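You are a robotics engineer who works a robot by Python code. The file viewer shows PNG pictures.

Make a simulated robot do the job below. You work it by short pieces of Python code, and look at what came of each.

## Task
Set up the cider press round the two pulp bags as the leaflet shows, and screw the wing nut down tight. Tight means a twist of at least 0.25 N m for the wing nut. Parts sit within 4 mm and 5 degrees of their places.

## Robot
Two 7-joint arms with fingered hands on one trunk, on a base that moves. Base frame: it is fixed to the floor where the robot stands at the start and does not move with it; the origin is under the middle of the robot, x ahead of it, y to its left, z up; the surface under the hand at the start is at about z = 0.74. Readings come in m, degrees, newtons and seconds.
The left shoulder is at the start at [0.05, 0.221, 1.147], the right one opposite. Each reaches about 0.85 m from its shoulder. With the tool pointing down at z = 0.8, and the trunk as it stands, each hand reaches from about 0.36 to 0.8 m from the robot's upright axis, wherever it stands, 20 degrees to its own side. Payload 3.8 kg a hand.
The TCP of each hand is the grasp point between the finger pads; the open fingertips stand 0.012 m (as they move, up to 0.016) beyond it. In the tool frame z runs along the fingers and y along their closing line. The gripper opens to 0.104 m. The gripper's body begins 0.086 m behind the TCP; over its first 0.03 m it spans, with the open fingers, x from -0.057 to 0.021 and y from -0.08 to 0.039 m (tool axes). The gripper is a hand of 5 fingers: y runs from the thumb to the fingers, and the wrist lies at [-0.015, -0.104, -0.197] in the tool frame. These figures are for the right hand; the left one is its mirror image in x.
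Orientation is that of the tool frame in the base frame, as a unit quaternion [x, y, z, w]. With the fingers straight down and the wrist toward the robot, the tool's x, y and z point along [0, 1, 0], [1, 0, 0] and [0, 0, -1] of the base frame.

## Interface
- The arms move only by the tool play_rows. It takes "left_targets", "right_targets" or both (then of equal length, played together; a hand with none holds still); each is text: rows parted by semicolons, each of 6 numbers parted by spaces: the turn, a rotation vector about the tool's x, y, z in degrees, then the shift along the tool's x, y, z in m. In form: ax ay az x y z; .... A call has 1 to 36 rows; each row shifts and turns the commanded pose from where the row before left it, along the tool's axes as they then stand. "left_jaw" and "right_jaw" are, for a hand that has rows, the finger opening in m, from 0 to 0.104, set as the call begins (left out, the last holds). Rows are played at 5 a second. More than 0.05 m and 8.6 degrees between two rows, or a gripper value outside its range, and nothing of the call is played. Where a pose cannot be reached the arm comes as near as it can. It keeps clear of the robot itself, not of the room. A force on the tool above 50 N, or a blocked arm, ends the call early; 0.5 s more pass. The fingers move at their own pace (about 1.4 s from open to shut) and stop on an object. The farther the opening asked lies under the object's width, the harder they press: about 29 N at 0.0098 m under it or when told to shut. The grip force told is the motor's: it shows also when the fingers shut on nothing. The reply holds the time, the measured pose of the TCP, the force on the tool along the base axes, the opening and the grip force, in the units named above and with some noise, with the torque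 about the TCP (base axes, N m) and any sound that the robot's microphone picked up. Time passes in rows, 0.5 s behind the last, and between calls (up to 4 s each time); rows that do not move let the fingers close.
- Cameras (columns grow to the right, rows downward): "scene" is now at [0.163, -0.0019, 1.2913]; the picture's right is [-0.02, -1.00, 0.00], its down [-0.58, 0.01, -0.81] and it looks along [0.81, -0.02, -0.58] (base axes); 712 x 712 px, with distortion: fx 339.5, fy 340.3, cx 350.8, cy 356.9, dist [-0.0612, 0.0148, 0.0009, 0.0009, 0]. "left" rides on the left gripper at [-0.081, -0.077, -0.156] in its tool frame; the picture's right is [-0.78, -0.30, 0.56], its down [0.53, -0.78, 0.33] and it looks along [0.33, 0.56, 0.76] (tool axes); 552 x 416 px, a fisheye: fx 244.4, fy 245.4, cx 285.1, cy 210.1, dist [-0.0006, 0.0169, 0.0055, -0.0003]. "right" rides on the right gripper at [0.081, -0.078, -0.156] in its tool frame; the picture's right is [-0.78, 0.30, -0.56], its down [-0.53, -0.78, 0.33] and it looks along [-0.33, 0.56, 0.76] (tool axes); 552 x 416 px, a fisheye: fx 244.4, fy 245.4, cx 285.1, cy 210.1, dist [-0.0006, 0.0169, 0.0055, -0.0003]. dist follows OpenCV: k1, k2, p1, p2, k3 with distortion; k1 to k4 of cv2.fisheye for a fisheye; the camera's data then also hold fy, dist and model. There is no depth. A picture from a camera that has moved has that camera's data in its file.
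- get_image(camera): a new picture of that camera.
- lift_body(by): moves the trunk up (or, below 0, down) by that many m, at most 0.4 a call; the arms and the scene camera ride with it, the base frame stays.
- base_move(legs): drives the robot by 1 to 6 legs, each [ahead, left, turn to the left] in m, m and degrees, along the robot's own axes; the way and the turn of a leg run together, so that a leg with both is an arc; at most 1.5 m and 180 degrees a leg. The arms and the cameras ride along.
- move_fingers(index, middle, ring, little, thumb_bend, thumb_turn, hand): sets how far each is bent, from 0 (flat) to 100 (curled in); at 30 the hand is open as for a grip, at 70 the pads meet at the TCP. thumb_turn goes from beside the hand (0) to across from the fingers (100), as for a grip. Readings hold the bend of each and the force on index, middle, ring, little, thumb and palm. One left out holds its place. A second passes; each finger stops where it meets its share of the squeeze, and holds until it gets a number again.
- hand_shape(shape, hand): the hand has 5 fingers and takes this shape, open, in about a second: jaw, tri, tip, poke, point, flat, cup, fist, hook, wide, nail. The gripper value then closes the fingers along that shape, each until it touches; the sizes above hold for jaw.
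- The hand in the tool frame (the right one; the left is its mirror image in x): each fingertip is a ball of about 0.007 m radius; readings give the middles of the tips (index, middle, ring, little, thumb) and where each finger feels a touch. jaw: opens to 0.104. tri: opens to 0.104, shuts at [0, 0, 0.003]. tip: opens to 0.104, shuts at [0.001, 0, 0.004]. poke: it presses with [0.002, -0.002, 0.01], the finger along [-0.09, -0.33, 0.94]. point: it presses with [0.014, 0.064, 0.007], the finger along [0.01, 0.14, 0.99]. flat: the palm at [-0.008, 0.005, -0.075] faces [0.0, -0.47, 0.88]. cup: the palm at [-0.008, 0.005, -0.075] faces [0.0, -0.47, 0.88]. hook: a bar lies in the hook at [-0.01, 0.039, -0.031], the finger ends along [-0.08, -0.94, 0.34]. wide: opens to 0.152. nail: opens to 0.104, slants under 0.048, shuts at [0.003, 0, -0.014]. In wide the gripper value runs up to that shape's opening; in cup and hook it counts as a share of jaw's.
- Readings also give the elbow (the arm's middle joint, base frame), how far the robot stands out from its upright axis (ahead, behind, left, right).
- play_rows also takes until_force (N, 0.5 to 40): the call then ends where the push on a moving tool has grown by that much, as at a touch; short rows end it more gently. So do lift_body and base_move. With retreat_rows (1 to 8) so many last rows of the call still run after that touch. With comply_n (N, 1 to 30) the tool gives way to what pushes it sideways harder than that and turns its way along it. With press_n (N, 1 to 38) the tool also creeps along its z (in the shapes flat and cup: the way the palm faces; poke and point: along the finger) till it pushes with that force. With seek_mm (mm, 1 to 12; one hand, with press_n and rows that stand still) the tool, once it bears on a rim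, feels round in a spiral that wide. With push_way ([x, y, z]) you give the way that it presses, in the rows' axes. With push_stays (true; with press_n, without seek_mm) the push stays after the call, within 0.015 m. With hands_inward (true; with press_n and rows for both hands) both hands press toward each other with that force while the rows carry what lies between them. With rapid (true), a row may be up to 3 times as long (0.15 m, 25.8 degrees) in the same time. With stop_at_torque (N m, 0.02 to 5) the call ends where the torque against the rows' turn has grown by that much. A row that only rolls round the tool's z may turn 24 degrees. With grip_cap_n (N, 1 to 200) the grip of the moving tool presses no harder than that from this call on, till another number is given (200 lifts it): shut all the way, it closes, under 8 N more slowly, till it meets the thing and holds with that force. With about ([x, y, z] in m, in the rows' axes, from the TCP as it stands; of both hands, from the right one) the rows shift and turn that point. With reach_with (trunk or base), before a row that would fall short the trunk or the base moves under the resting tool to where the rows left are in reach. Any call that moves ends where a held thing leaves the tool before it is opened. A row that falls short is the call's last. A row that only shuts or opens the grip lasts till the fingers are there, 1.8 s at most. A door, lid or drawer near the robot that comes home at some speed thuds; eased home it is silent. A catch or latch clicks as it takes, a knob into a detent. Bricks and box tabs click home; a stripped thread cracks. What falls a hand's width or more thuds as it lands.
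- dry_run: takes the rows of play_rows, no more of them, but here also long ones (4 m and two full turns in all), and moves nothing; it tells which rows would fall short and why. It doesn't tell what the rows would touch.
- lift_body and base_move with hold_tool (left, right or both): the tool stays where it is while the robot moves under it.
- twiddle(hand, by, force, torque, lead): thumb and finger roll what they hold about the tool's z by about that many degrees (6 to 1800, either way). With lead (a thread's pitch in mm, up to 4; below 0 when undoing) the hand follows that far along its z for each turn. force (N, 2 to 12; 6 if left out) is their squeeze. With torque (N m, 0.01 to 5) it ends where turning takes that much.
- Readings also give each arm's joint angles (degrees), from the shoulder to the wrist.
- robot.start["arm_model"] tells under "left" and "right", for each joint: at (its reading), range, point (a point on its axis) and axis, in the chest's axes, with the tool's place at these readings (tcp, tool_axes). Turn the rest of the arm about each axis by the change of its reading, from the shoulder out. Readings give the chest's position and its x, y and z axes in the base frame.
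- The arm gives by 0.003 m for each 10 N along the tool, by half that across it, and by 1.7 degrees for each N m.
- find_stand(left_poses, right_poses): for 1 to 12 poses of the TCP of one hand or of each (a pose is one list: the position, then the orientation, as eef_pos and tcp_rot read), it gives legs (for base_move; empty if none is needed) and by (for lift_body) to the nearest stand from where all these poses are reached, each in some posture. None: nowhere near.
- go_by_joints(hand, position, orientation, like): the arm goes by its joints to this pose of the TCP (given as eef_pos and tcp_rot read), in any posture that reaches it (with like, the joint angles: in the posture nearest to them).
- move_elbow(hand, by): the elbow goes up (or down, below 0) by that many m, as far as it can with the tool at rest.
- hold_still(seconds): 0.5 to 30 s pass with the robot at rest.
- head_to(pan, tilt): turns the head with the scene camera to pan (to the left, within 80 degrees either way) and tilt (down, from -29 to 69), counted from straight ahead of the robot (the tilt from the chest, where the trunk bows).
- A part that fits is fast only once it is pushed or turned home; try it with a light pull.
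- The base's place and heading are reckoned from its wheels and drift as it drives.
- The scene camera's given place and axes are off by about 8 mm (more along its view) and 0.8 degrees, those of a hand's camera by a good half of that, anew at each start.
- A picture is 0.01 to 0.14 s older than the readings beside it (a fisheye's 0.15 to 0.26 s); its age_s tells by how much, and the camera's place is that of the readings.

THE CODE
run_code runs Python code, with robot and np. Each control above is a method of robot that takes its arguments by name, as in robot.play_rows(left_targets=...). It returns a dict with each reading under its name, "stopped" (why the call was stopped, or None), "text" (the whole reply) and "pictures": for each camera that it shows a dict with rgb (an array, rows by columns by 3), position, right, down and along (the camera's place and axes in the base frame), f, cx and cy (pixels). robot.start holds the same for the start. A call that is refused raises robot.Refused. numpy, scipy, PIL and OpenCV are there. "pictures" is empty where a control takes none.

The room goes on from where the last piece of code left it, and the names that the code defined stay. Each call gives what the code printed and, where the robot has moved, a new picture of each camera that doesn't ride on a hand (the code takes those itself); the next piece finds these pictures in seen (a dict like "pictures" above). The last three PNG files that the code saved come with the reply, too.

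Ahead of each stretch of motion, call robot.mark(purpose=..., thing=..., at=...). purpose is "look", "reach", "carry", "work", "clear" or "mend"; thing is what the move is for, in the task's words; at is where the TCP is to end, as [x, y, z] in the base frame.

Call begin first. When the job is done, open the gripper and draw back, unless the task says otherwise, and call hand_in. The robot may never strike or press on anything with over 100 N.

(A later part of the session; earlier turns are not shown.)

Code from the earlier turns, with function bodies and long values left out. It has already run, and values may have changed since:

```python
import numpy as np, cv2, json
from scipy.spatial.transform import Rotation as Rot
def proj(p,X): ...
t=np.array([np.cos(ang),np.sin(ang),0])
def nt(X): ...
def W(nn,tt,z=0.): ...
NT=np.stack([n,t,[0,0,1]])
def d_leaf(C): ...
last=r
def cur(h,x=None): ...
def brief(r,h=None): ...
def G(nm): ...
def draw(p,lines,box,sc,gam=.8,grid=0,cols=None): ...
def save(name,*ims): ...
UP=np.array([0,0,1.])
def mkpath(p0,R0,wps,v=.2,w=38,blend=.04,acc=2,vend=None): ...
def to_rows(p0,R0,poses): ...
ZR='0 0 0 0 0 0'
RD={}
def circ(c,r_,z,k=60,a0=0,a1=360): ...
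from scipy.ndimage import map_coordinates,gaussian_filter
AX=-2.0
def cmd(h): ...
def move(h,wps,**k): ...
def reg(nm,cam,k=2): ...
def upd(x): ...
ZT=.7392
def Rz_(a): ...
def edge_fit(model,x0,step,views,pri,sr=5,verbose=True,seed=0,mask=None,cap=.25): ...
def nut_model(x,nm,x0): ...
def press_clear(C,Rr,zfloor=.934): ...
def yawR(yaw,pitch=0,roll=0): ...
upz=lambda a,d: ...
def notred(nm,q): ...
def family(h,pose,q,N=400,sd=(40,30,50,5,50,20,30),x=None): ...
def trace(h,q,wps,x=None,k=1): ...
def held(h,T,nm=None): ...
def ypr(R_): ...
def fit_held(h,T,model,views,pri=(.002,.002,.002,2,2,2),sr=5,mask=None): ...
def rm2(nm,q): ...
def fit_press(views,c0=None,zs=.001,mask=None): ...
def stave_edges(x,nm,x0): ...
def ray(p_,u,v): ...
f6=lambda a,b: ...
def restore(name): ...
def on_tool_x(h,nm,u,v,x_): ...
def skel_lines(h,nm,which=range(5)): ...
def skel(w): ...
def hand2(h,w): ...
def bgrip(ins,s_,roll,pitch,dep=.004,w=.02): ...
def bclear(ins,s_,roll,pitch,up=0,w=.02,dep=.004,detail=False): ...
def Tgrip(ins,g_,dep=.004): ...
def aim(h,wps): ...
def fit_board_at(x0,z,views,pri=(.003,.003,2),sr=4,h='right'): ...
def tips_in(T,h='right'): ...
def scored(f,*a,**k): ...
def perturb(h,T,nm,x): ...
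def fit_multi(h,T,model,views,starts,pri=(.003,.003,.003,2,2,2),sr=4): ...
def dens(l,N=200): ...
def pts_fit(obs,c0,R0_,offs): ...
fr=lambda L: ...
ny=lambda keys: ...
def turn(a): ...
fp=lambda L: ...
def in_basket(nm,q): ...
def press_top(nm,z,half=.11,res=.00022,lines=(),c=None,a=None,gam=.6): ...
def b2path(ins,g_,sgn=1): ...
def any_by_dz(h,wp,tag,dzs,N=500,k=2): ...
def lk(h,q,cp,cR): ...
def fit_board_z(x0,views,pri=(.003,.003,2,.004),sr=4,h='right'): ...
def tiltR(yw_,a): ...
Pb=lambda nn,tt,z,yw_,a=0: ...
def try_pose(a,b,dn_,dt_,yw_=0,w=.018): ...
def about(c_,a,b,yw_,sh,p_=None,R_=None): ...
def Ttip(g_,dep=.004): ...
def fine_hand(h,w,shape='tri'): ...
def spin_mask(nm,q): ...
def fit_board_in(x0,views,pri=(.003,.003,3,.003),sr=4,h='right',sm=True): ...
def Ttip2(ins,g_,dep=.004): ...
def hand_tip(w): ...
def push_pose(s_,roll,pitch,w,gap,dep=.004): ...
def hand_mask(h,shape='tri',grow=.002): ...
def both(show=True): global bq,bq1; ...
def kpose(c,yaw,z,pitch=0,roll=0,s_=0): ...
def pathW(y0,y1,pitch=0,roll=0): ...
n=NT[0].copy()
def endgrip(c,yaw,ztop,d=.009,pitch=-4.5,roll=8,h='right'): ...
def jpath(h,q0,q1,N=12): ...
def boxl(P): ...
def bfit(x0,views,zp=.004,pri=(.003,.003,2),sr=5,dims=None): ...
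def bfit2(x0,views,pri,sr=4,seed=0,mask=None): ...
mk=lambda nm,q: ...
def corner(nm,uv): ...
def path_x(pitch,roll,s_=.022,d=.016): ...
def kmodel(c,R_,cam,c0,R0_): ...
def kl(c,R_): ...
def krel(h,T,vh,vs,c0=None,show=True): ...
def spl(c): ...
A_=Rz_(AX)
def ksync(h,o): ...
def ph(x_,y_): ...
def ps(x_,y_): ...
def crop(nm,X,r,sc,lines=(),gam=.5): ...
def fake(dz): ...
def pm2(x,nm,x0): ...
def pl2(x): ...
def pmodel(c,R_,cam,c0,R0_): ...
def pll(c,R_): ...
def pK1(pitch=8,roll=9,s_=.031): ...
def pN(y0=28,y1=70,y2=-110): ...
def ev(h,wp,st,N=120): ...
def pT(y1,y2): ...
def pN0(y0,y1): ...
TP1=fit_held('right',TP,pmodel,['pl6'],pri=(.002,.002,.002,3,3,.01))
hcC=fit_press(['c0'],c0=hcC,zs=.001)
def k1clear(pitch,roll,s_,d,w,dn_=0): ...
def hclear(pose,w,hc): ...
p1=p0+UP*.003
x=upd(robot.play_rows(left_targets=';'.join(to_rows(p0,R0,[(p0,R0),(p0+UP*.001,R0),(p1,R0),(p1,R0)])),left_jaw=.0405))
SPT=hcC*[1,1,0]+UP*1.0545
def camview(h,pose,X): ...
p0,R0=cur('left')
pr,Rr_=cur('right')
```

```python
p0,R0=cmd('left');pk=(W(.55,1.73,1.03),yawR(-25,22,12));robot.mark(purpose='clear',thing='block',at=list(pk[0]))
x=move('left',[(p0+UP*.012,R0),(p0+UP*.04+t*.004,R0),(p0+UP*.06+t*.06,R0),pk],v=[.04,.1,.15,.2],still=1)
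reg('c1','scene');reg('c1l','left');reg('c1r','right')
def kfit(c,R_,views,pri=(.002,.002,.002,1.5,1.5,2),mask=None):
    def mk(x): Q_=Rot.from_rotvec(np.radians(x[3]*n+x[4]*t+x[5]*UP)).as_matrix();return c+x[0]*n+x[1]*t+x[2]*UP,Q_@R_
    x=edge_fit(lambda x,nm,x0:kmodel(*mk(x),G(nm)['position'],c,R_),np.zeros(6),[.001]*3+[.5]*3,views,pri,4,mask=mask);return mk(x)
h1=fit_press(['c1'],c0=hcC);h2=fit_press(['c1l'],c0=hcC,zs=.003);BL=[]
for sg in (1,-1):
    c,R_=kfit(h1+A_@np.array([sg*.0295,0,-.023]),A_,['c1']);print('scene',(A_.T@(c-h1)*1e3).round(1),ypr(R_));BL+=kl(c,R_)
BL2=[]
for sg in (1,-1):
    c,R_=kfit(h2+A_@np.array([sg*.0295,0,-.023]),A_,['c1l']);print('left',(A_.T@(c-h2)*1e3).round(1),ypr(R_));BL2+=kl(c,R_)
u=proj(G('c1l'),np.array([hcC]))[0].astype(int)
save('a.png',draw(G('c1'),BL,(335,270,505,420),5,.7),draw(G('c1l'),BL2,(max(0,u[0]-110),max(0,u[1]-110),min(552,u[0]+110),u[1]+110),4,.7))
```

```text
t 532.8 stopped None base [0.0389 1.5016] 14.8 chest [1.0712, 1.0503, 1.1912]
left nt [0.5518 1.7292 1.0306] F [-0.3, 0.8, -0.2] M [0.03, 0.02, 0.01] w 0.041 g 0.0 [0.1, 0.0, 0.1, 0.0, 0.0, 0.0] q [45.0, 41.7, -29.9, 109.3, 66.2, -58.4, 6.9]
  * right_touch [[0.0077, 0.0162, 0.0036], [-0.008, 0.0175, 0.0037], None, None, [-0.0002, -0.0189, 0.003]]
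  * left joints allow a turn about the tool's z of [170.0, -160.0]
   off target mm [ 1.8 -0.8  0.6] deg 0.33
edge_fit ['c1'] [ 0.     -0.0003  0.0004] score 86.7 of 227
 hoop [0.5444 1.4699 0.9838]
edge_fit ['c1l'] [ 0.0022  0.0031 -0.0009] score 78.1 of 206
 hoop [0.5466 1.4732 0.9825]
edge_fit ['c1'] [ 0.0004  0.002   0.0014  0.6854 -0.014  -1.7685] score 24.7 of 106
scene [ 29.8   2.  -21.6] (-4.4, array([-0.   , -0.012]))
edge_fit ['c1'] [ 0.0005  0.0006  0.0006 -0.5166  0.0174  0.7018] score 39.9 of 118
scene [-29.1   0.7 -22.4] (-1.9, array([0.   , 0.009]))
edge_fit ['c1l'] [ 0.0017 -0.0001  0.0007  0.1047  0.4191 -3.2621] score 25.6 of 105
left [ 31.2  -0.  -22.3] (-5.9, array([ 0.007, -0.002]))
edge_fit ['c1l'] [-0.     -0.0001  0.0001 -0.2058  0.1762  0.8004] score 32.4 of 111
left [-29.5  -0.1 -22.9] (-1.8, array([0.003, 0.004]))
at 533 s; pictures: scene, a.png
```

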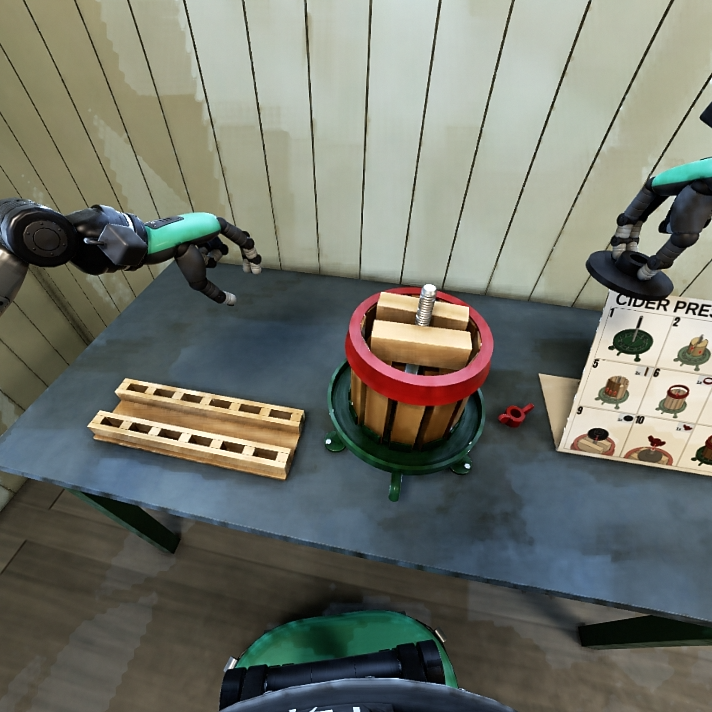

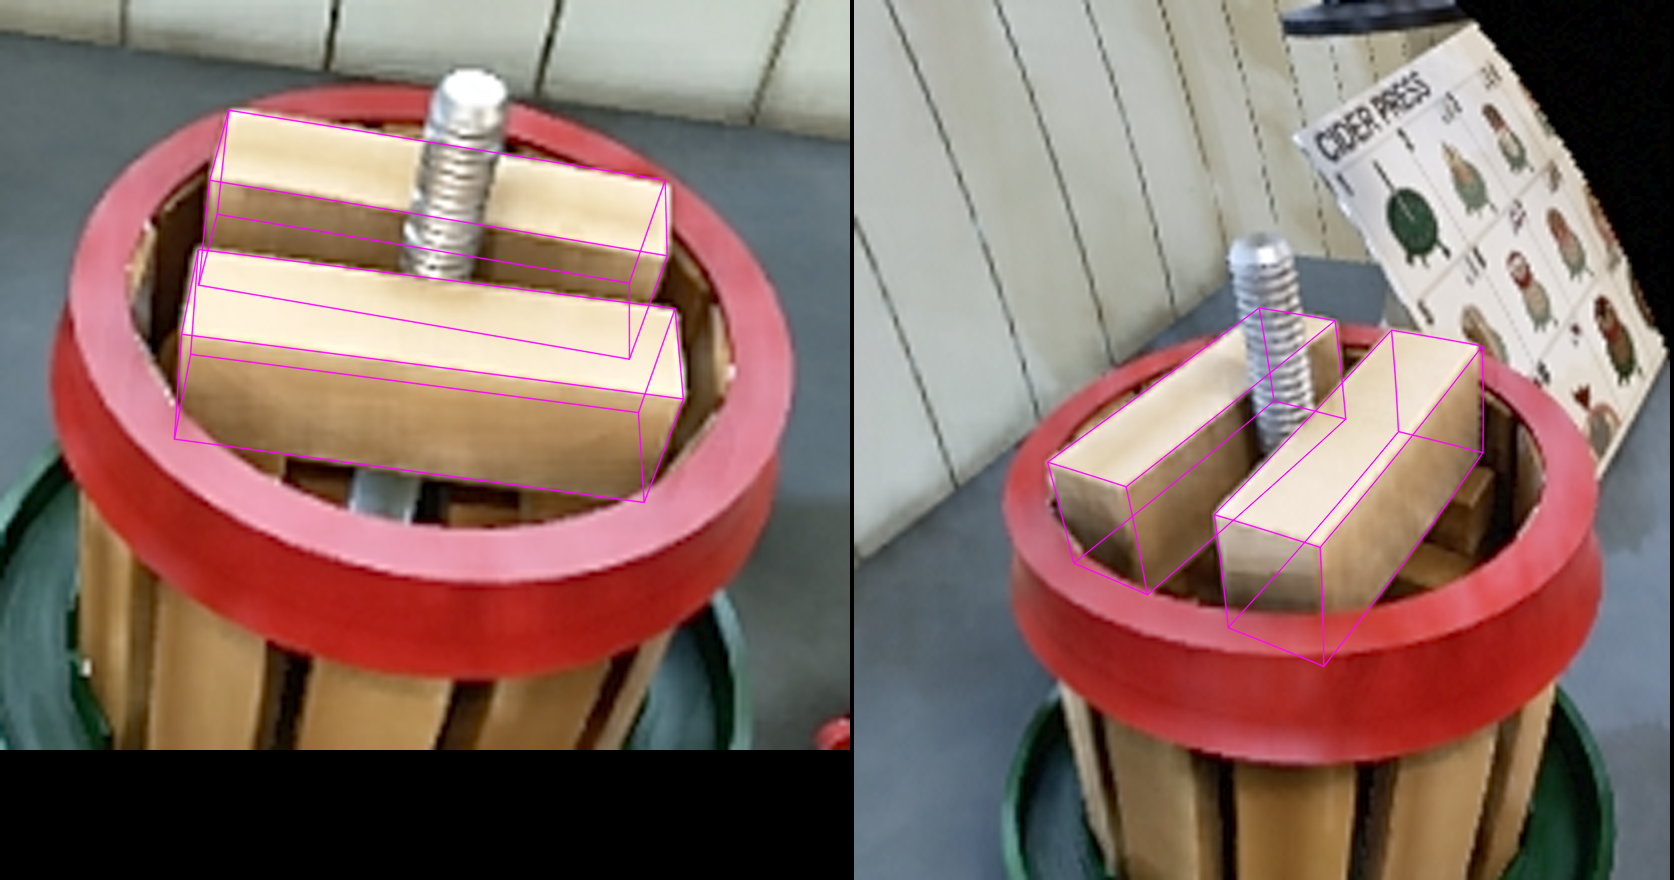

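```python
def edge_dir(nm,c,z,n0,t0,t1,sr=.004):
    g=G(nm);im=cv2.GaussianBlur(g['rgb'].astype(np.float32).mean(2),(0,0),.5);o_=np.arange(-sr,sr,.0001);P=[]
    for tt in np.r_[np.arange(t0,-.02,.002),np.arange(.02,t1,.002)]:
        X=c*[1,1,0]+UP*z+np.outer(n0+o_,A_[:,0])+tt*A_[:,1];uv=proj(g,X);pr=map_coordinates(im,[uv[:,1],uv[:,0]],order=3);gr=abs(np.gradient(pr));P.append((tt,n0+o_[gr.argmax()]))
    P=np.array(P)
    for k in range(3): co=np.polyfit(P[:,0],P[:,1],1);r_=P[:,1]-np.polyval(co,P[:,0]);P=P[abs(r_)<max(2*r_.std(),.0002)]
    return round(co[1]*1e3,1),round(-np.degrees(np.arctan(co[0])),2),round(r_.std()*1e3,2)
for nm,c in (('c0',hcC),('c1',h1),('c1l',h2)):
    print(nm,[edge_dir(nm,c,c[2]+.0175,n0,-.058,.058) for n0 in ((.047,.013) if nm=='c0' else (.047,.013,-.0125,-.0465))])
ln=[[h1*[1,1,0]+A_@np.array([a_,-.07,0]),h1*[1,1,0]+A_@np.array([a_,.07,0])] for a_ in (.0465,.0125,-.0125,-.0465)]
save('a.png',press_top('c0',1.001,lines=ln,c=hcC*[1,1,0],res=.0003),press_top('c1',1.001,lines=ln,c=h1*[1,1,0],res=.0003))
```

```text
c0 [(np.float64(46.7), np.float64(-1.66), np.float64(0.4)), (np.float64(12.1), np.float64(-1.34), np.float64(0.28))]
c1 [(np.float64(48.0), np.float64(-3.95), np.float64(0.57)), (np.float64(13.9), np.float64(-4.01), np.float64(0.35)), (np.float64(-11.8), np.float64(1.05), np.float64(0.33)), (np.float64(-46.0), np.float64(1.32), np.float64(0.29))]
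c1l [(np.float64(47.9), np.float64(-3.66), np.float64(0.66)), (np.float64(13.5), np.float64(-3.97), np.float64(0.56)), (np.float64(-12.2), np.float64(1.08), np.float64(0.17)), (np.float64(-45.8), np.float64(1.25), np.float64(0.31))]
at 533 s; pictures: a.png
```

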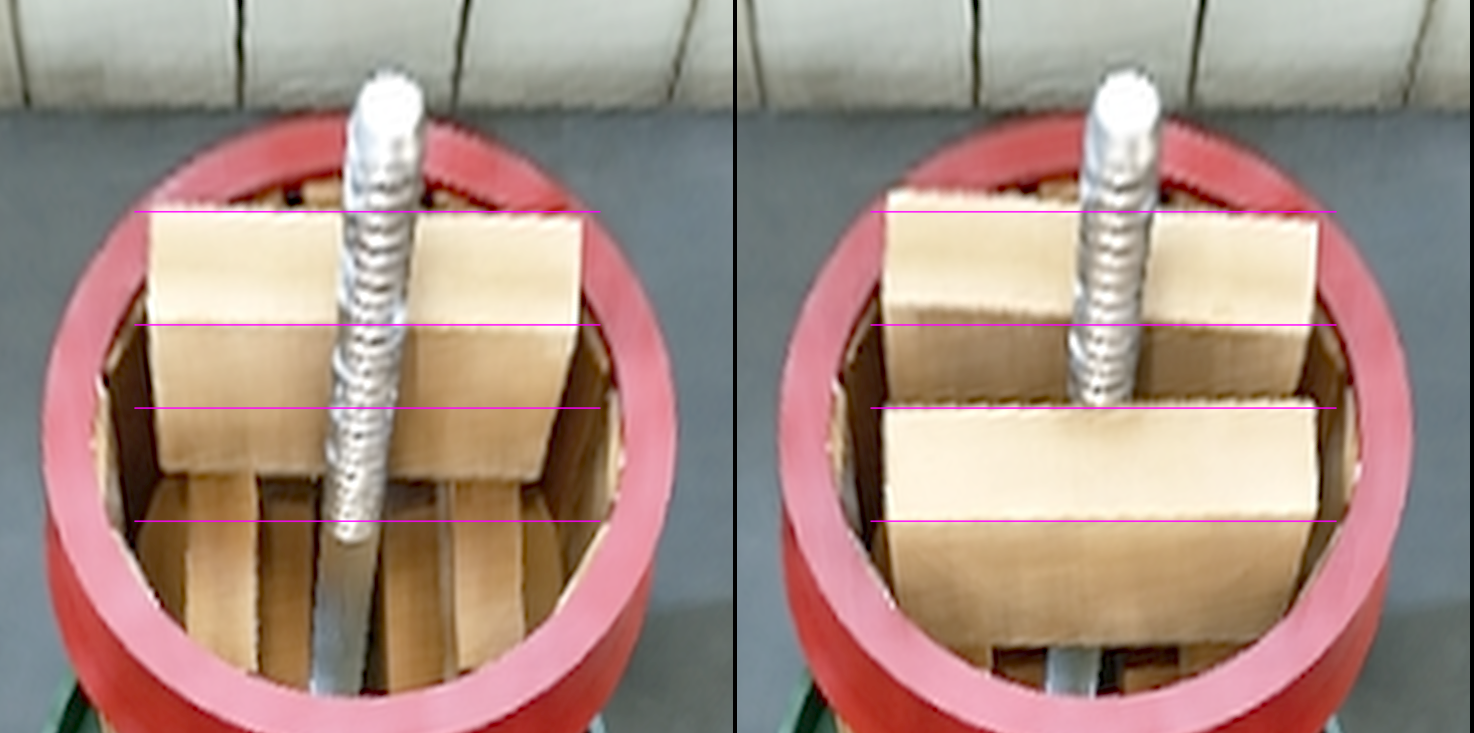

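```python
Rn=yawR(AX,-22,0);tm=np.array(last['left_fingertips'][1]);hL=(h1+h2)/2
def nudge(n_,z_=.011): return (hL+A_@np.array([n_,.048,z_])-Rn@tm,Rn)
s0=nudge(.0513+.007+.005);C,Rr,nmz=hand2('left',.041)
for pose in (s0,nudge(.053)):
    H=(C@pose[1].T+pose[0]-hL+UP*.983)@A_;a_,b_,_=press_clear(H,Rr);c_=np.linalg.norm(np.maximum(0,abs(H-[-.029,0,.981])-[.017,.064,.02]),axis=1)-Rr
    d_=np.linalg.norm(np.maximum(0,abs(H-[.030,0,.981])-[.017,.064,.02]),axis=1)-Rr;th=np.array([k.startswith(('th','ring','lit')) for k in nmz]);d_[~th]=1
    print([(nmz[v.argmin()],round(float(v.min())*1e3,1)) for v in (a_,b_,c_,d_)])
wp=[(s0[0]+UP*.035+t*.03,Rn),upz(s0,.02),s0];q=trace('left',last['left_joint angles'],[cur('left')]+wp)
robot.mark(purpose='mend',thing='block',at=list(nudge(.053)[0]))
x=move('left',aim('left',wp[:2]),v=[.18,.08],still=1)
reg('n1l','left');reg('n1s','scene');h3=fit_press(['n1l'],c0=hcC,zs=.002)
p_,R_=cur('left');T_=np.array(last['left_fingertips'])@R_.T+p_;print(((T_-h3)@A_*1e3).round(1))
print([edge_dir('n1l',h3,h3[2]+.0175,n0,-.058,.03) for n0 in (.047,.013,-.0125,-.0465)])
save('a.png',draw(G('n1l'),spl(h3)+[[q_] for q_ in T_],(160,130,450,410),3,.7),draw(G('n1s'),[[q_] for q_ in T_],(325,230,505,400),5,.7))
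```

```text
[('mid0', 5.9), ('th1', 23.1), ('th0', 21.2), ('th0', 7.9)]
[('mid0', 10.4), ('th1', 20.8), ('th0', 13.1), ('th0', 11.7)]
[0.587 1.539 1.043] [  86.   -8.  -56.   57.   52. -100.   35.] {'err': 0.0, 'leaf': 0.423, 'press': 0.174, 'table': 0.197, 'mg': 14.816, 'dq': 19.902}
[0.587 1.509 1.028] [ 85. -12. -58.  53.  50. -98.  37.] {'err': 0.0, 'leaf': 0.392, 'press': 0.154, 'table': 0.308, 'mg': 11.091, 'dq': 4.272}
[0.587 1.509 1.008] [ 83. -11. -59.  54.  50. -96.  37.] {'err': 0.0, 'leaf': 0.381, 'press': 0.134, 'table': 0.297, 'mg': 11.695, 'dq': 2.156}
t 536.1 stopped None base [0.0389 1.5016] 14.8 chest [1.0704, 1.0497, 1.1937]
left nt [0.5837 1.5083 1.0271] F [-0.5, 0.0, -0.5] M [0.0, 0.01, -0.01] w 0.041 g 0.2 [0.0, 0.1, 0.1, 0.1, 0.0, 0.1] q [90.2, -8.1, -68.4, 55.0, 62.7, -93.3, 40.2]
  * right_touch [[0.0076, 0.0157, 0.004], [-0.0078, 0.0182, 0.0045], None, None, [-0.0008, -0.0189, 0.0029]]
  * left joints allow a turn about the tool's z of [60.0, -30.0]
   off target mm [-1.4 -1.  -0.7] deg 0.39
edge_fit ['n1l'] [ 0.0009  0.0008 -0.0009] score 109.5 of 296
 hoop [0.5453 1.471  0.9825]
[[ 60.4  29.1  30.7]
 [ 60.6  47.8  30.6]
 [ 50.7  63.2  99.2]
 [ 52.3  75.1 104.9]
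 [ 10.5  39.5  51.9]]
[(np.float64(47.4), np.float64(-4.18), np.float64(0.19)), (np.float64(13.7), np.float64(-4.53), np.float64(0.1)), (np.float64(-12.7), np.float64(1.05), np.float64(0.34)), (np.float64(-46.1), np.float64(1.14), np.float64(0.09))]
at 536 s; pictures: scene, a.png
```

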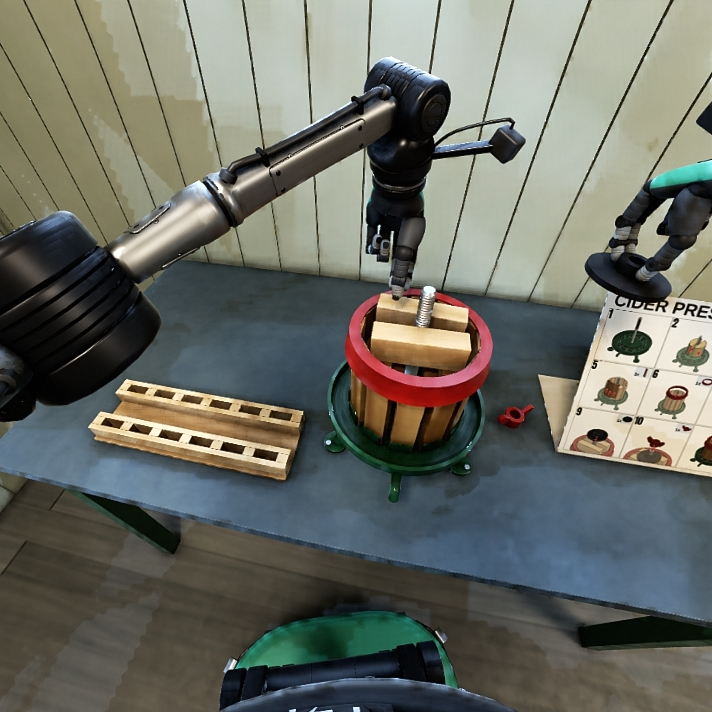

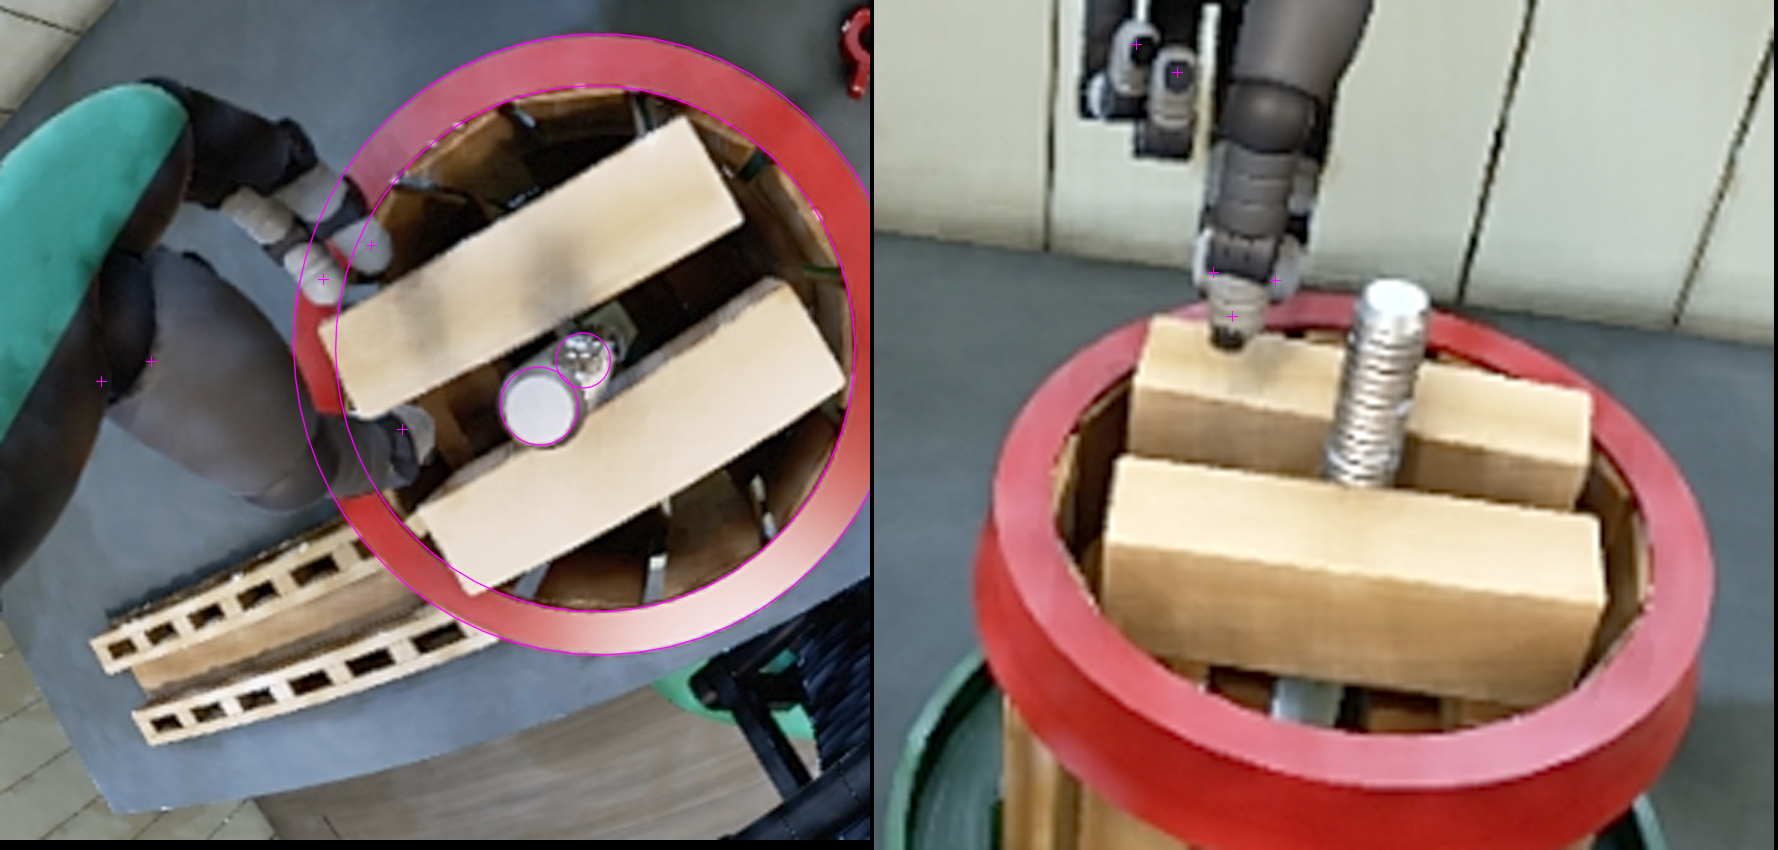

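```python
p0,R0=cmd('left');d=lambda a_,z_:(p0+A_@np.array([a_,0,z_]),R0)
x=move('left',[d(.002,-.008),d(.002,-.019),d(-.003,-.019),d(-.0078,-.019)],v=[.04,.04,.02,.008],acc=1,still=1,until_force=4)
reg('n2l','left');reg('n2s','scene');h3=fit_press(['n2l'],c0=hcC,zs=.002);h4=fit_press(['n2s'],c0=hcC,zs=.001)
p_,R_=cur('left');T_=np.array(last['left_fingertips'])@R_.T+p_;print(((T_-h3)@A_*1e3).round(1)[:2])
print([edge_dir('n2l',h3,h3[2]+.0175,n0,-.058,.024) for n0 in (.047,.013,-.0125,-.0465)]);print([edge_dir('n2s',h4,h4[2]+.0175,n0,-.058,.058) for n0 in (.047,.013,-.0125,-.0465)])
save('a.png',press_top('n2l',h3[2]+.0175,lines=[[h3*[1,1,0]+A_@np.array([a_,-.07,0]),h3*[1,1,0]+A_@np.array([a_,.07,0])] for a_ in (.0465,.0125,-.0125,-.0465)],c=h3*[1,1,0],res=.0003),draw(G('n2s'),[],(325,230,505,400),4,.7))
```

```text
t 538.4 stopped None base [0.0389 1.5016] 14.8 chest [1.0712, 1.0487, 1.1937]
left nt [0.5779 1.5078 1.008 ] F [-1.1, -0.6, -0.6] M [0.0, 0.0, 0.01] w 0.041 g 0.1 [0.0, 0.3, 0.0, 0.0, 0.0, 0.1] q [95.8, -4.4, -82.3, 58.8, 75.9, -85.7, 44.7]
  * right_touch [[0.0087, 0.0156, 0.0042], [-0.0084, 0.0184, 0.0044], None, None, [0.0, -0.0188, 0.0024]]
  * left joints allow a turn about the tool's z of [60.0, -40.0]
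   off target mm [ 0.6 -1.8 -0.5] deg 0.39
edge_fit ['n2l'] [ 0.0014  0.0006 -0.0006] score 114.3 of 303
 hoop [0.5458 1.4707 0.9829]
edge_fit ['n2s'] [ 0.0004  0.0002 -0.0002] score 83.0 of 216
 hoop [0.5448 1.4704 0.9832]
[[54.1 28.6 11.2]
 [54.3 47.3 11.1]]
[(np.float64(45.3), np.float64(-1.39), np.float64(0.11)), (np.float64(10.9), np.float64(-1.5), np.float64(0.16)), (np.float64(-10.9), np.float64(1.57), np.float64(1.61)), (np.float64(-45.9), np.float64(1.18), np.float64(0.09))]
[(np.float64(46.9), np.float64(-2.27), np.float64(1.11)), (np.float64(12.4), np.float64(-1.44), np.float64(0.44)), (np.float64(-11.5), np.float64(1.07), np.float64(0.32)), (np.float64(-45.7), np.float64(1.37), np.float64(0.26))]
at 538 s; pictures: scene, a.png
```

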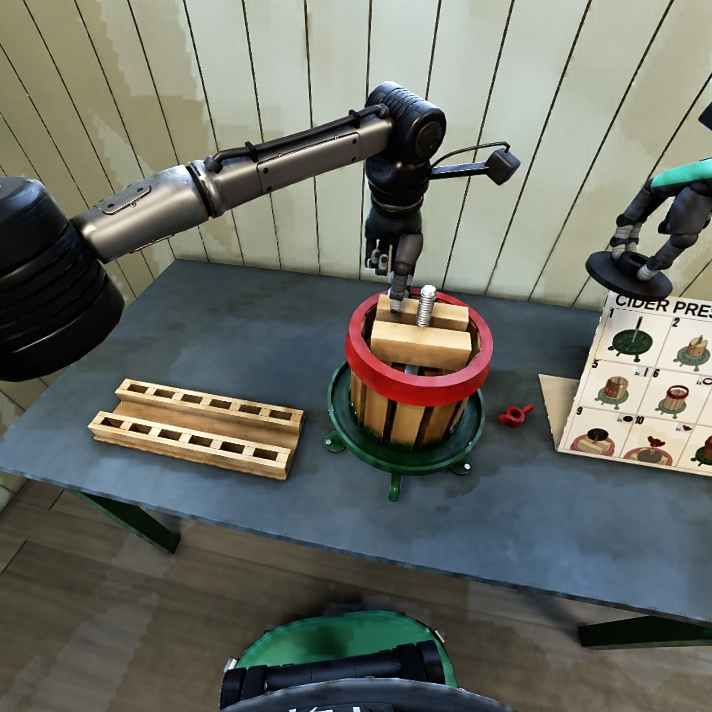

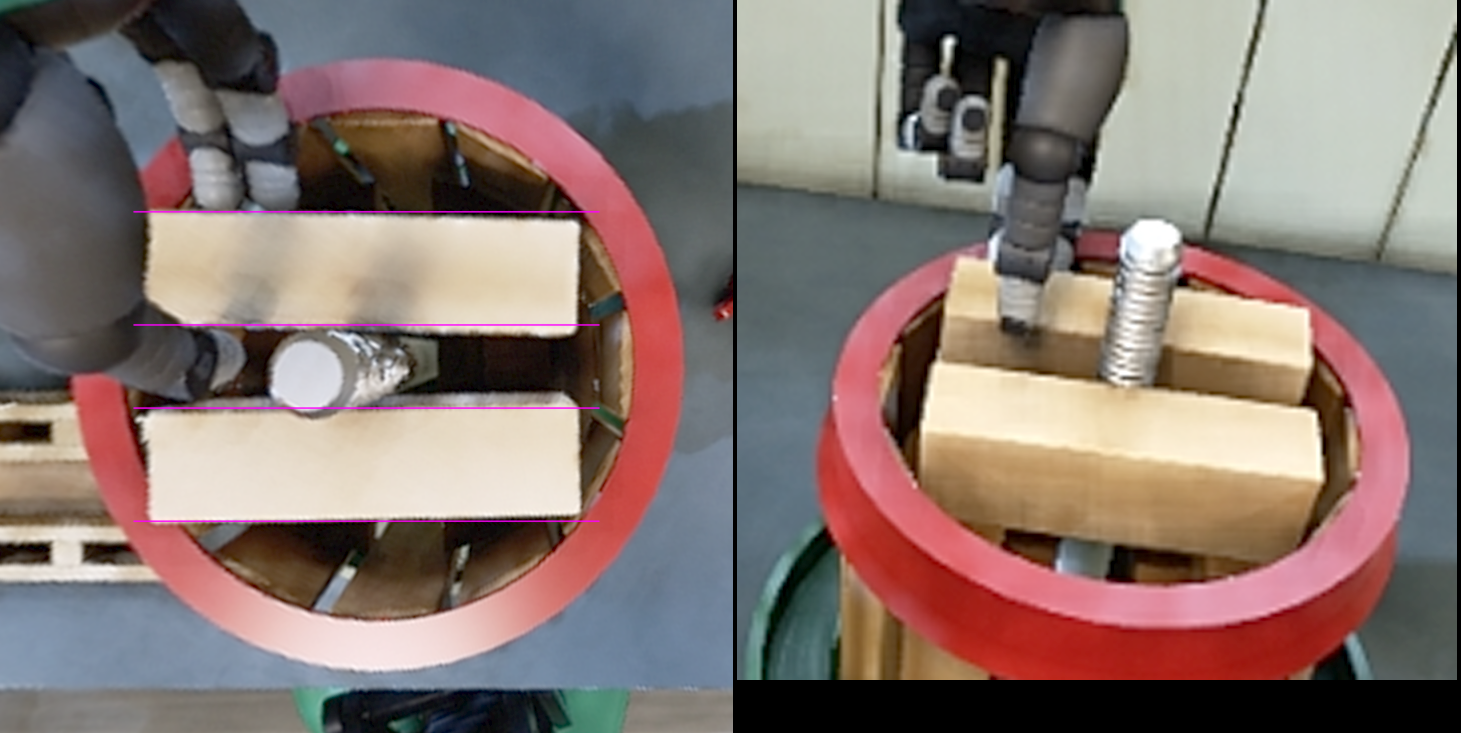

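```python
reg('pl9','right');TP=fit_held('right',TP1,pmodel,['pl9'],pri=(.002,.002,.002,3,3,.01));print(TP[0])
def level_pose(T,pos,yaw):
    """tool pose with the held part upright at pos and the tool's heading near yaw"""
    R_=yawR(yaw);up=R_@T[1][:,2];ax=np.cross(up,UP);R_=Rot.from_rotvec(ax/max(1e-9,np.linalg.norm(ax))*np.arcsin(np.linalg.norm(ax))).as_matrix()@R_
    return pos-R_@T[0],R_
hv=level_pose(TP,SPT+UP*.008,55);print(nt(hv[0]))
robot.mark(purpose='carry',thing='plate',at=list(hv[0]-UP*.06))
p0,R0=cmd('left');rl=to_rows(p0,R0,mkpath(p0,R0,[(p0+n*.004+UP*.008,R0),(p0+n*.004+UP*.035+t*.01,R0),pk],[.04,.1,.2]))
p0,R0=cmd('right');rr=[ZR]*5+to_rows(p0,R0,mkpath(p0,R0,aim('right',[upz(hv,.014),hv]),[.14,.04],acc=3))+[ZR]
N=max(len(rl),len(rr));x=upd(robot.play_rows(left_targets=';'.join(rl+[ZR]*(N-len(rl))),right_targets=';'.join(rr+[ZR]*(N-len(rr)))));brief(x)
reg('p1r','right');reg('p1s','scene');reg('p1l','left')
TP=fit_held('right',TP,pmodel,['p1r'],pri=(.002,.002,.002,3,3,.01));print(TP[0]);P_=pll(*held('right',TP))
save('a.png',crop('p1r',SPT,110,3,P_+spl(hcC),.6),crop('p1s',SPT,70,5,P_+spl(hcC),.6),crop('p1l',SPT,70,5,P_+spl(hcC),.6))
```

```text
edge_fit ['pl9'] [-0.0001  0.0001 -0.0001  0.2062  0.0632 -0.0004] score 49.8 of 135
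 held at [0.5862 1.2227 1.0751] (50.8, array([ 0.001, -0.04 ]))
[-0.0014 -0.0007  0.0241]
[0.5428 1.4723 1.0865]
t 542.5 stopped None base [0.0389 1.5015] 14.8 chest [1.0716, 1.0487, 1.1924]
left nt [0.5506 1.7325 1.0298] F [-0.2, 0.3, -0.4] M [-0.01, -0.01, -0.01] w 0.041 g 0.1 [0.1, 0.0, 0.0, 0.0, 0.1, 0.1] q [79.3, 59.8, -73.9, 109.0, 81.6, -34.4, 15.5]
right nt [0.5427 1.4726 1.085 ] F [-0.6, 0.1, -4.9] M [0.02, -0.02, -0.03] w 0.0275 g 21.7 [11.6, 10.8, 0.0, 0.0, 20.8, 0.0] q [-24.2, 128.1, 37.7, 117.4, 111.2, -40.9, 9.6]
  * right_touch [[0.0078, 0.0168, 0.0032], [-0.007, 0.0184, 0.0036], None, None, [-0.0008, -0.0188, 0.0038]]
  * left joints allow a turn about the tool's z of [170.0, -160.0]
  * right joints allow a turn about the tool's z of [100.0, -110.0]
edge_fit ['p1r'] [ 0.0005  0.0003 -0.0001 -0.9107  1.449  -0.0005] score 51.6 of 136
 held at [0.5443 1.4703 1.0609] (99.1, array([0.022, 0.02 ]))
[-0.0014 -0.0008  0.0242]
at 543 s; pictures: scene
```

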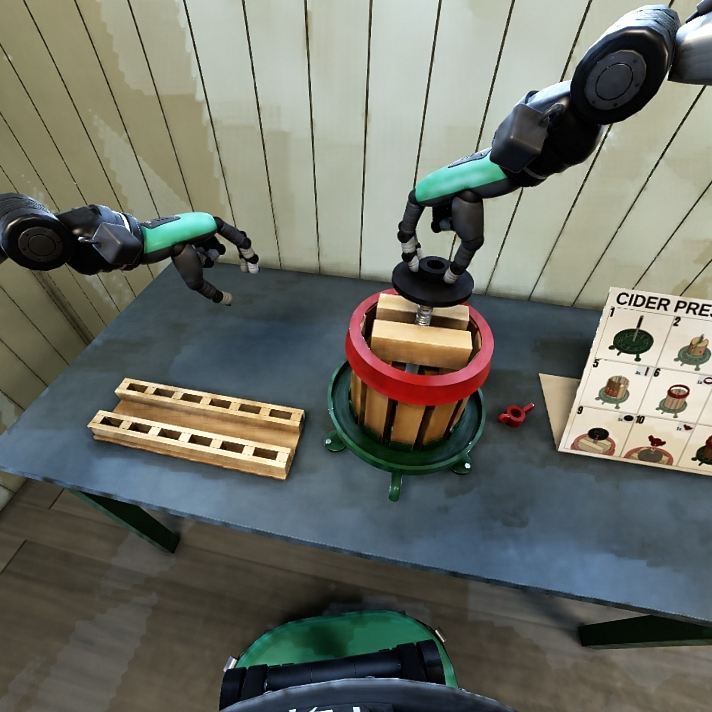

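```python
def pfit(c,R_,views,pri=(.002,.002,.002,2,2),mask=None):
    def mk(x): Q_=Rot.from_rotvec(np.radians(x[3]*n+x[4]*t)).as_matrix();return c+x[0]*n+x[1]*t+x[2]*UP,Q_@R_
    x=edge_fit(lambda x,nm,x0:pmodel(*mk(x),G(nm)['position'],c,R_),np.zeros(5),[.001]*3+[.5]*2,views,pri,4,mask=mask);return mk(x)
c,R_=held('right',TP);hs=fit_press(['p1s'],c0=hcC);hl=fit_press(['p1l'],c0=hcC,zs=.002);hr=fit_press(['p1r'],c0=hcC,zs=.002)
cs,Rs=pfit(c,R_,['p1s']);cl,Rl=pfit(c,R_,['p1l'])
for a_,b_,r_ in ((c,hr,R_),(cs,hs,Rs),(cl,hl,Rl)): print((NT@(a_-b_)*1e3).round(1),ypr(r_)[1])
save('b.png',crop('p1r',SPT,110,3,pll(c,R_)+spl(hr),.6),crop('p1s',SPT,70,5,pll(cs,Rs)+spl(hs),.6),crop('p1l',SPT,70,5,pll(cl,Rl)+spl(hl),.6))
```

```text
edge_fit ['p1s'] [ 0.0006 -0.0006  0.0001] score 76.6 of 202
 hoop [0.545  1.4696 0.9836]
edge_fit ['p1l'] [ 0.0017  0.0023 -0.0016] score 75.9 of 201
 hoop [0.5461 1.4725 0.9818]
edge_fit ['p1r'] [ 0.0016 -0.0003 -0.0007] score 74.9 of 201
 hoop [0.546  1.4698 0.9828]
edge_fit ['p1s'] [ 0.0001 -0.0008  0.0002 -0.527  -0.044 ] score 44.4 of 109
edge_fit ['p1l'] [ 0.0009 -0.     -0.0009  0.7495 -0.0654] score 40.3 of 112
[-1.7  0.5 78.2] [0.022 0.02 ]
[-0.6 -0.1 77.6] [0.021 0.029]
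[-0.9 -2.2 78.2] [0.021 0.007]
at 543 s; pictures: none, as the robot has not moved
```

View /workdir/runs/start0/b.png

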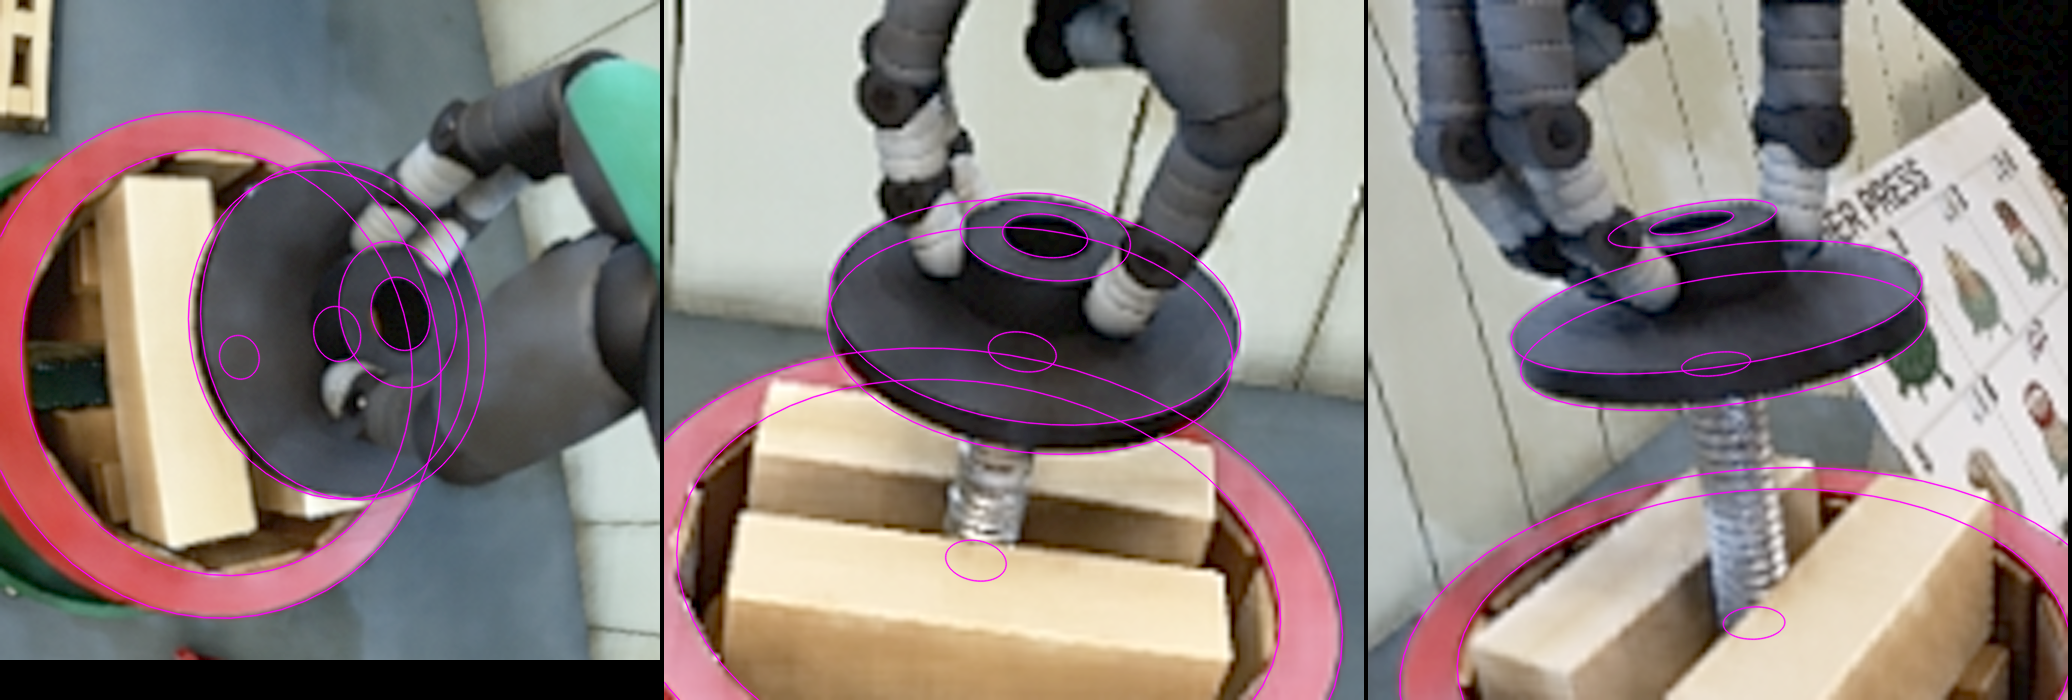

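```python
c,R_=held('right',TP);tgt=c+t*.0005+n*.0002
wp=[level_pose(TP,tgt*[1,1,0]+UP*z_,55) for z_ in (1.058,1.044,1.006,.996)]
x=move('right',aim('right',wp),v=[.01,.015,.025,.015],w=4,until_force=4.5)
reg('p2r','right');reg('p2s','scene');reg('p2l','left')
TP=fit_held('right',TP,pmodel,['p2r'],pri=(.002,.002,.002,3,3,.01));P_=pll(*held('right',TP))
save('c.png',crop('p2r',held('right',TP)[0],110,3,P_,.6),crop('p2s',SPT-UP*.03,70,5,[],.6),crop('p2l',SPT-UP*.03,70,5,[],.6))
```

```text
t 547.1 stopped stopped in row 20 (right hand): the force on the tool changed by as much as was asked; the commanded pose now lies on the row's line, as far along as the tool got base [0.0389 1.5016] 14.8 chest [1.0714, 1.0489, 1.1924]
right nt [0.5421 1.473  1.0268] F [-0.2, -0.6, -3.3] M [0.02, 0.03, -0.03] w 0.0269 g 22.0 [9.5, 11.3, 0.0, 0.0, 20.6, 0.0] q [-28.0, 129.0, 31.6, 121.2, 99.7, -30.5, 17.0]
  * right_touch [[0.0078, 0.0154, 0.0041], [-0.0082, 0.0194, 0.0035], None, None, [0.0001, -0.0197, 0.0034]]
  * right joints allow a turn about the tool's z of [110.0, -110.0]
  * stopped in row 20 (right hand) the force on the tool changed by as much as was asked; the commanded pose now lies on the row's line, as far along as the tool got
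   off target mm [-0.5  0.4  5. ] deg 0.23
edge_fit ['p2r'] [-0.0002 -0.0007  0.0018 -0.4497 -2.819  -0.0008] score 47.7 of 133
 held at [0.5451 1.4703 1.0046] (99.1, array([-0.046,  0.004]))
at 547 s; pictures: scene
```

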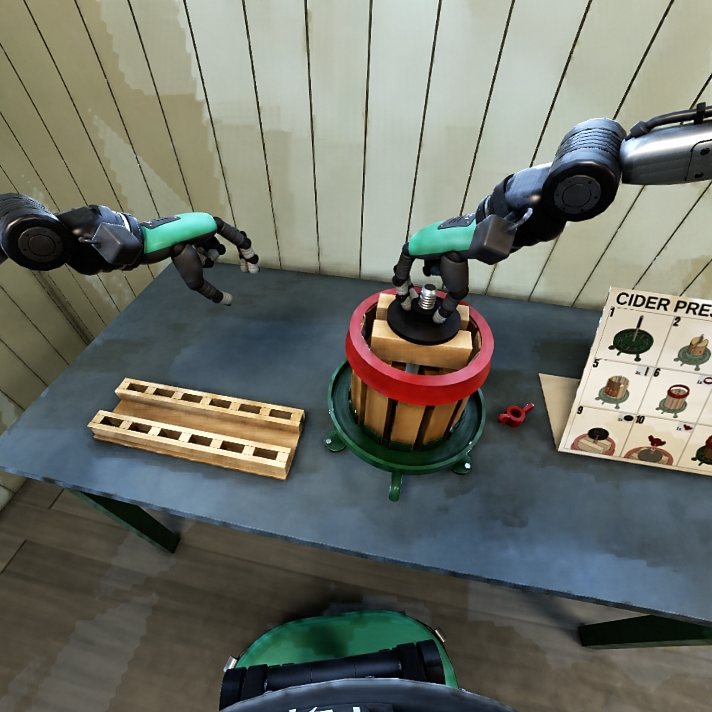

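View /workdir/runs/start0/c.png

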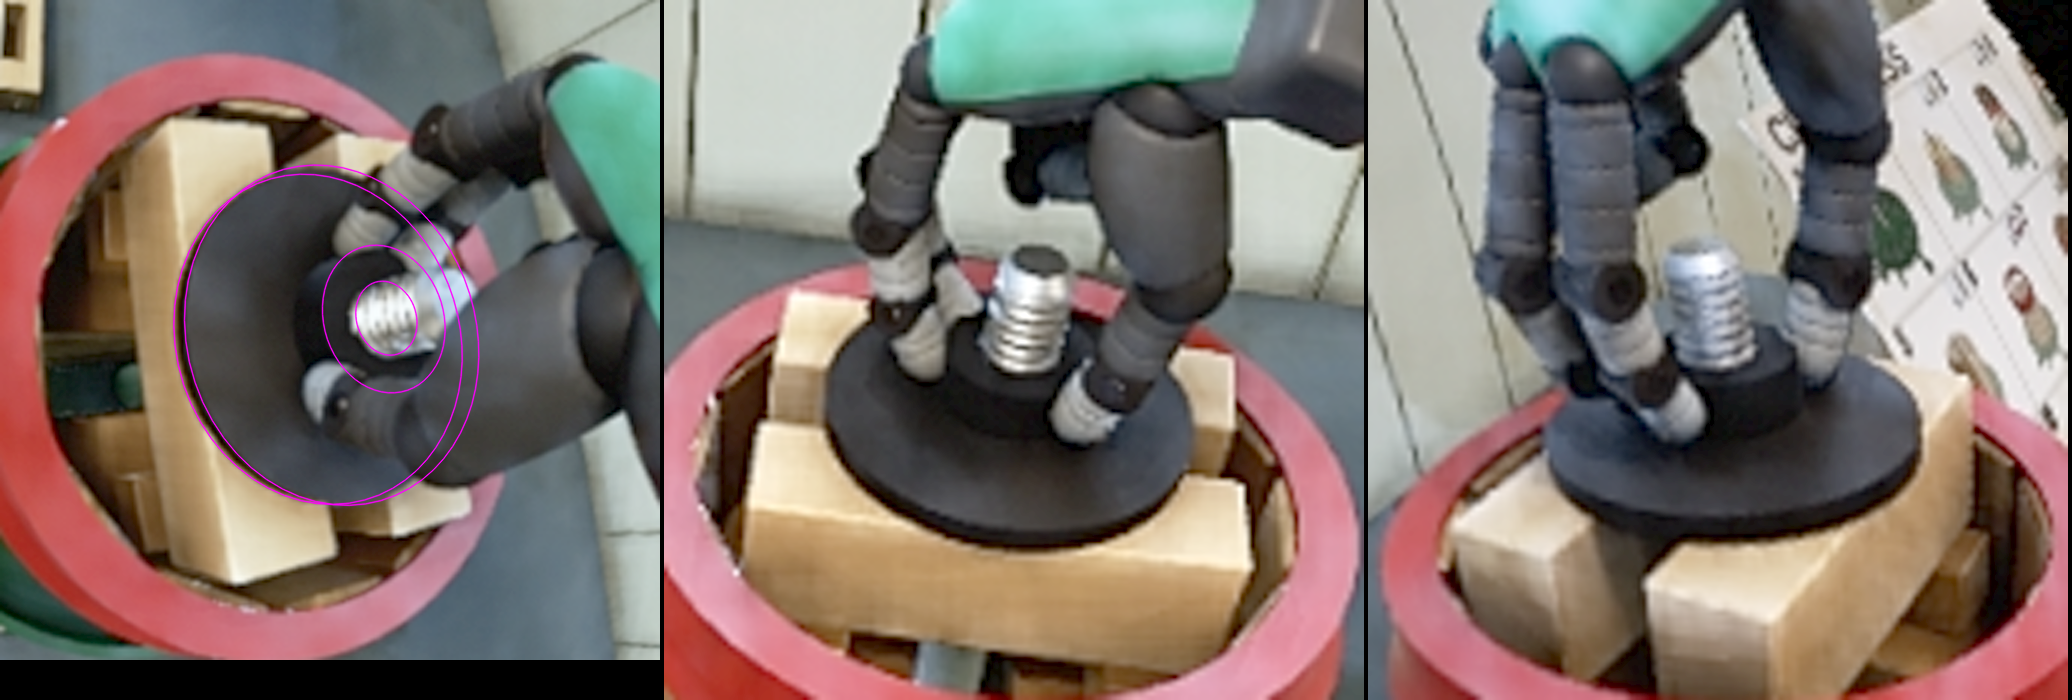

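```python
xn=edge_fit(nut_model,[.582,1.250,.0178,.024,.0097],[.001]*5,['c1'],[.008,.008,.0005,.001,.0005],5);XN=W(xn[0],xn[1],ZT+.015)
def nutl(c,R_):
    o_=np.zeros(3);L=[circ(o_,.0178,0),circ(o_,.0178,.024),circ(o_,.0095,.024)]+[np.array([[s_*.0178,y_,.024],[s_*.041,y_,.034]]) for s_ in (1,-1) for y_ in (.004,-.004)]
    return [l@R_.T+c for l in L]
NL=nutl(W(xn[0],xn[1],ZT),Rz_(-62))
save('d.png',crop('c1',XN,28,10,[],.6),crop('c1',XN,28,10,NL,.6),crop('pl9',XN,28,10,NL,.6))
a=(W(xn[0],xn[1],ZT+.016),yawR(28));p0,R0=cmd('right');wpN=[(p0+UP*.06,R0),(W(.565,1.30,1.075),yawR(38)),(W(.578,1.255,.96),a[1]),upz(a,.06),a]
q=trace('right',last['right_joint angles'],[(p0,R0)]+wpN)
print(robot.dry_run(right_targets=';'.join(to_rows(p0,R0,mkpath(p0,R0,wpN,.2))))['text'][:300])
C,Rr,nmz=hand2('right',.06);print([(d_leaf(C@R_.T+p_)-Rr).min().round(3) for p_,R_ in wpN],[press_clear(C@R_.T+p_-hcC*[1,1,0],Rr)[0].min().round(3) for p_,R_ in wpN])
```

```text
edge_fit ['c1'] [0.5826 1.2526 0.0179 0.0239 0.0097] score 12.7 of 48
[0.542 1.473 1.085] [-24. 127.  37. 119. 109. -39.  11.] {'err': 0.0, 'leaf': 0.323, 'press': 0.183, 'table': 0.344, 'mg': 19.104, 'dq': 4.765}
[0.565 1.3   1.075] [  2.  92.  17. 118.  94. -65.   7.] {'err': 0.0, 'leaf': 0.278, 'press': 0.219, 'table': 0.344, 'mg': 23.46, 'dq': 11.771}
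[0.578 1.255 0.96 ] [ -7.  69.  19. 118.  69. -67.   8.] {'err': 0.0, 'leaf': 0.188, 'press': 0.192, 'table': 0.244, 'mg': 24.926, 'dq': 10.841}
[0.583 1.253 0.815] [ -7.  61.   1. 108.  57. -50.   3.] {'err': 0.0, 'leaf': 0.106, 'press': 0.117, 'table': 0.183, 'mg': 27.999, 'dq': 6.688}
[0.583 1.253 0.755] [ -4.  56.  -6. 100.  54. -44.  -1.] {'err': 0.0, 'leaf': 0.077, 'press': 0.113, 'table': 0.124, 'mg': 39.635, 'dq': 3.935}
every row is in reach
right fingertips at the last pose, as now bent (base frame): [[1.311, 0.5, 0.751], [1.309, 0.482, 0.751], [1.278, 0.474, 0.82], [1.274, 0.462, 0.825], [1.266, 0.504, 0.752]]
[np.float64(0.317), np.float64(0.164), np.float64(0.07), np.float64(0.036), np.float64(0.027)] [np.float64(0.102), np.float64(0.093), np.float64(0.082), np.float64(0.065), np.float64(0.065)]
at 547 s; pictures: scene, d.png
```

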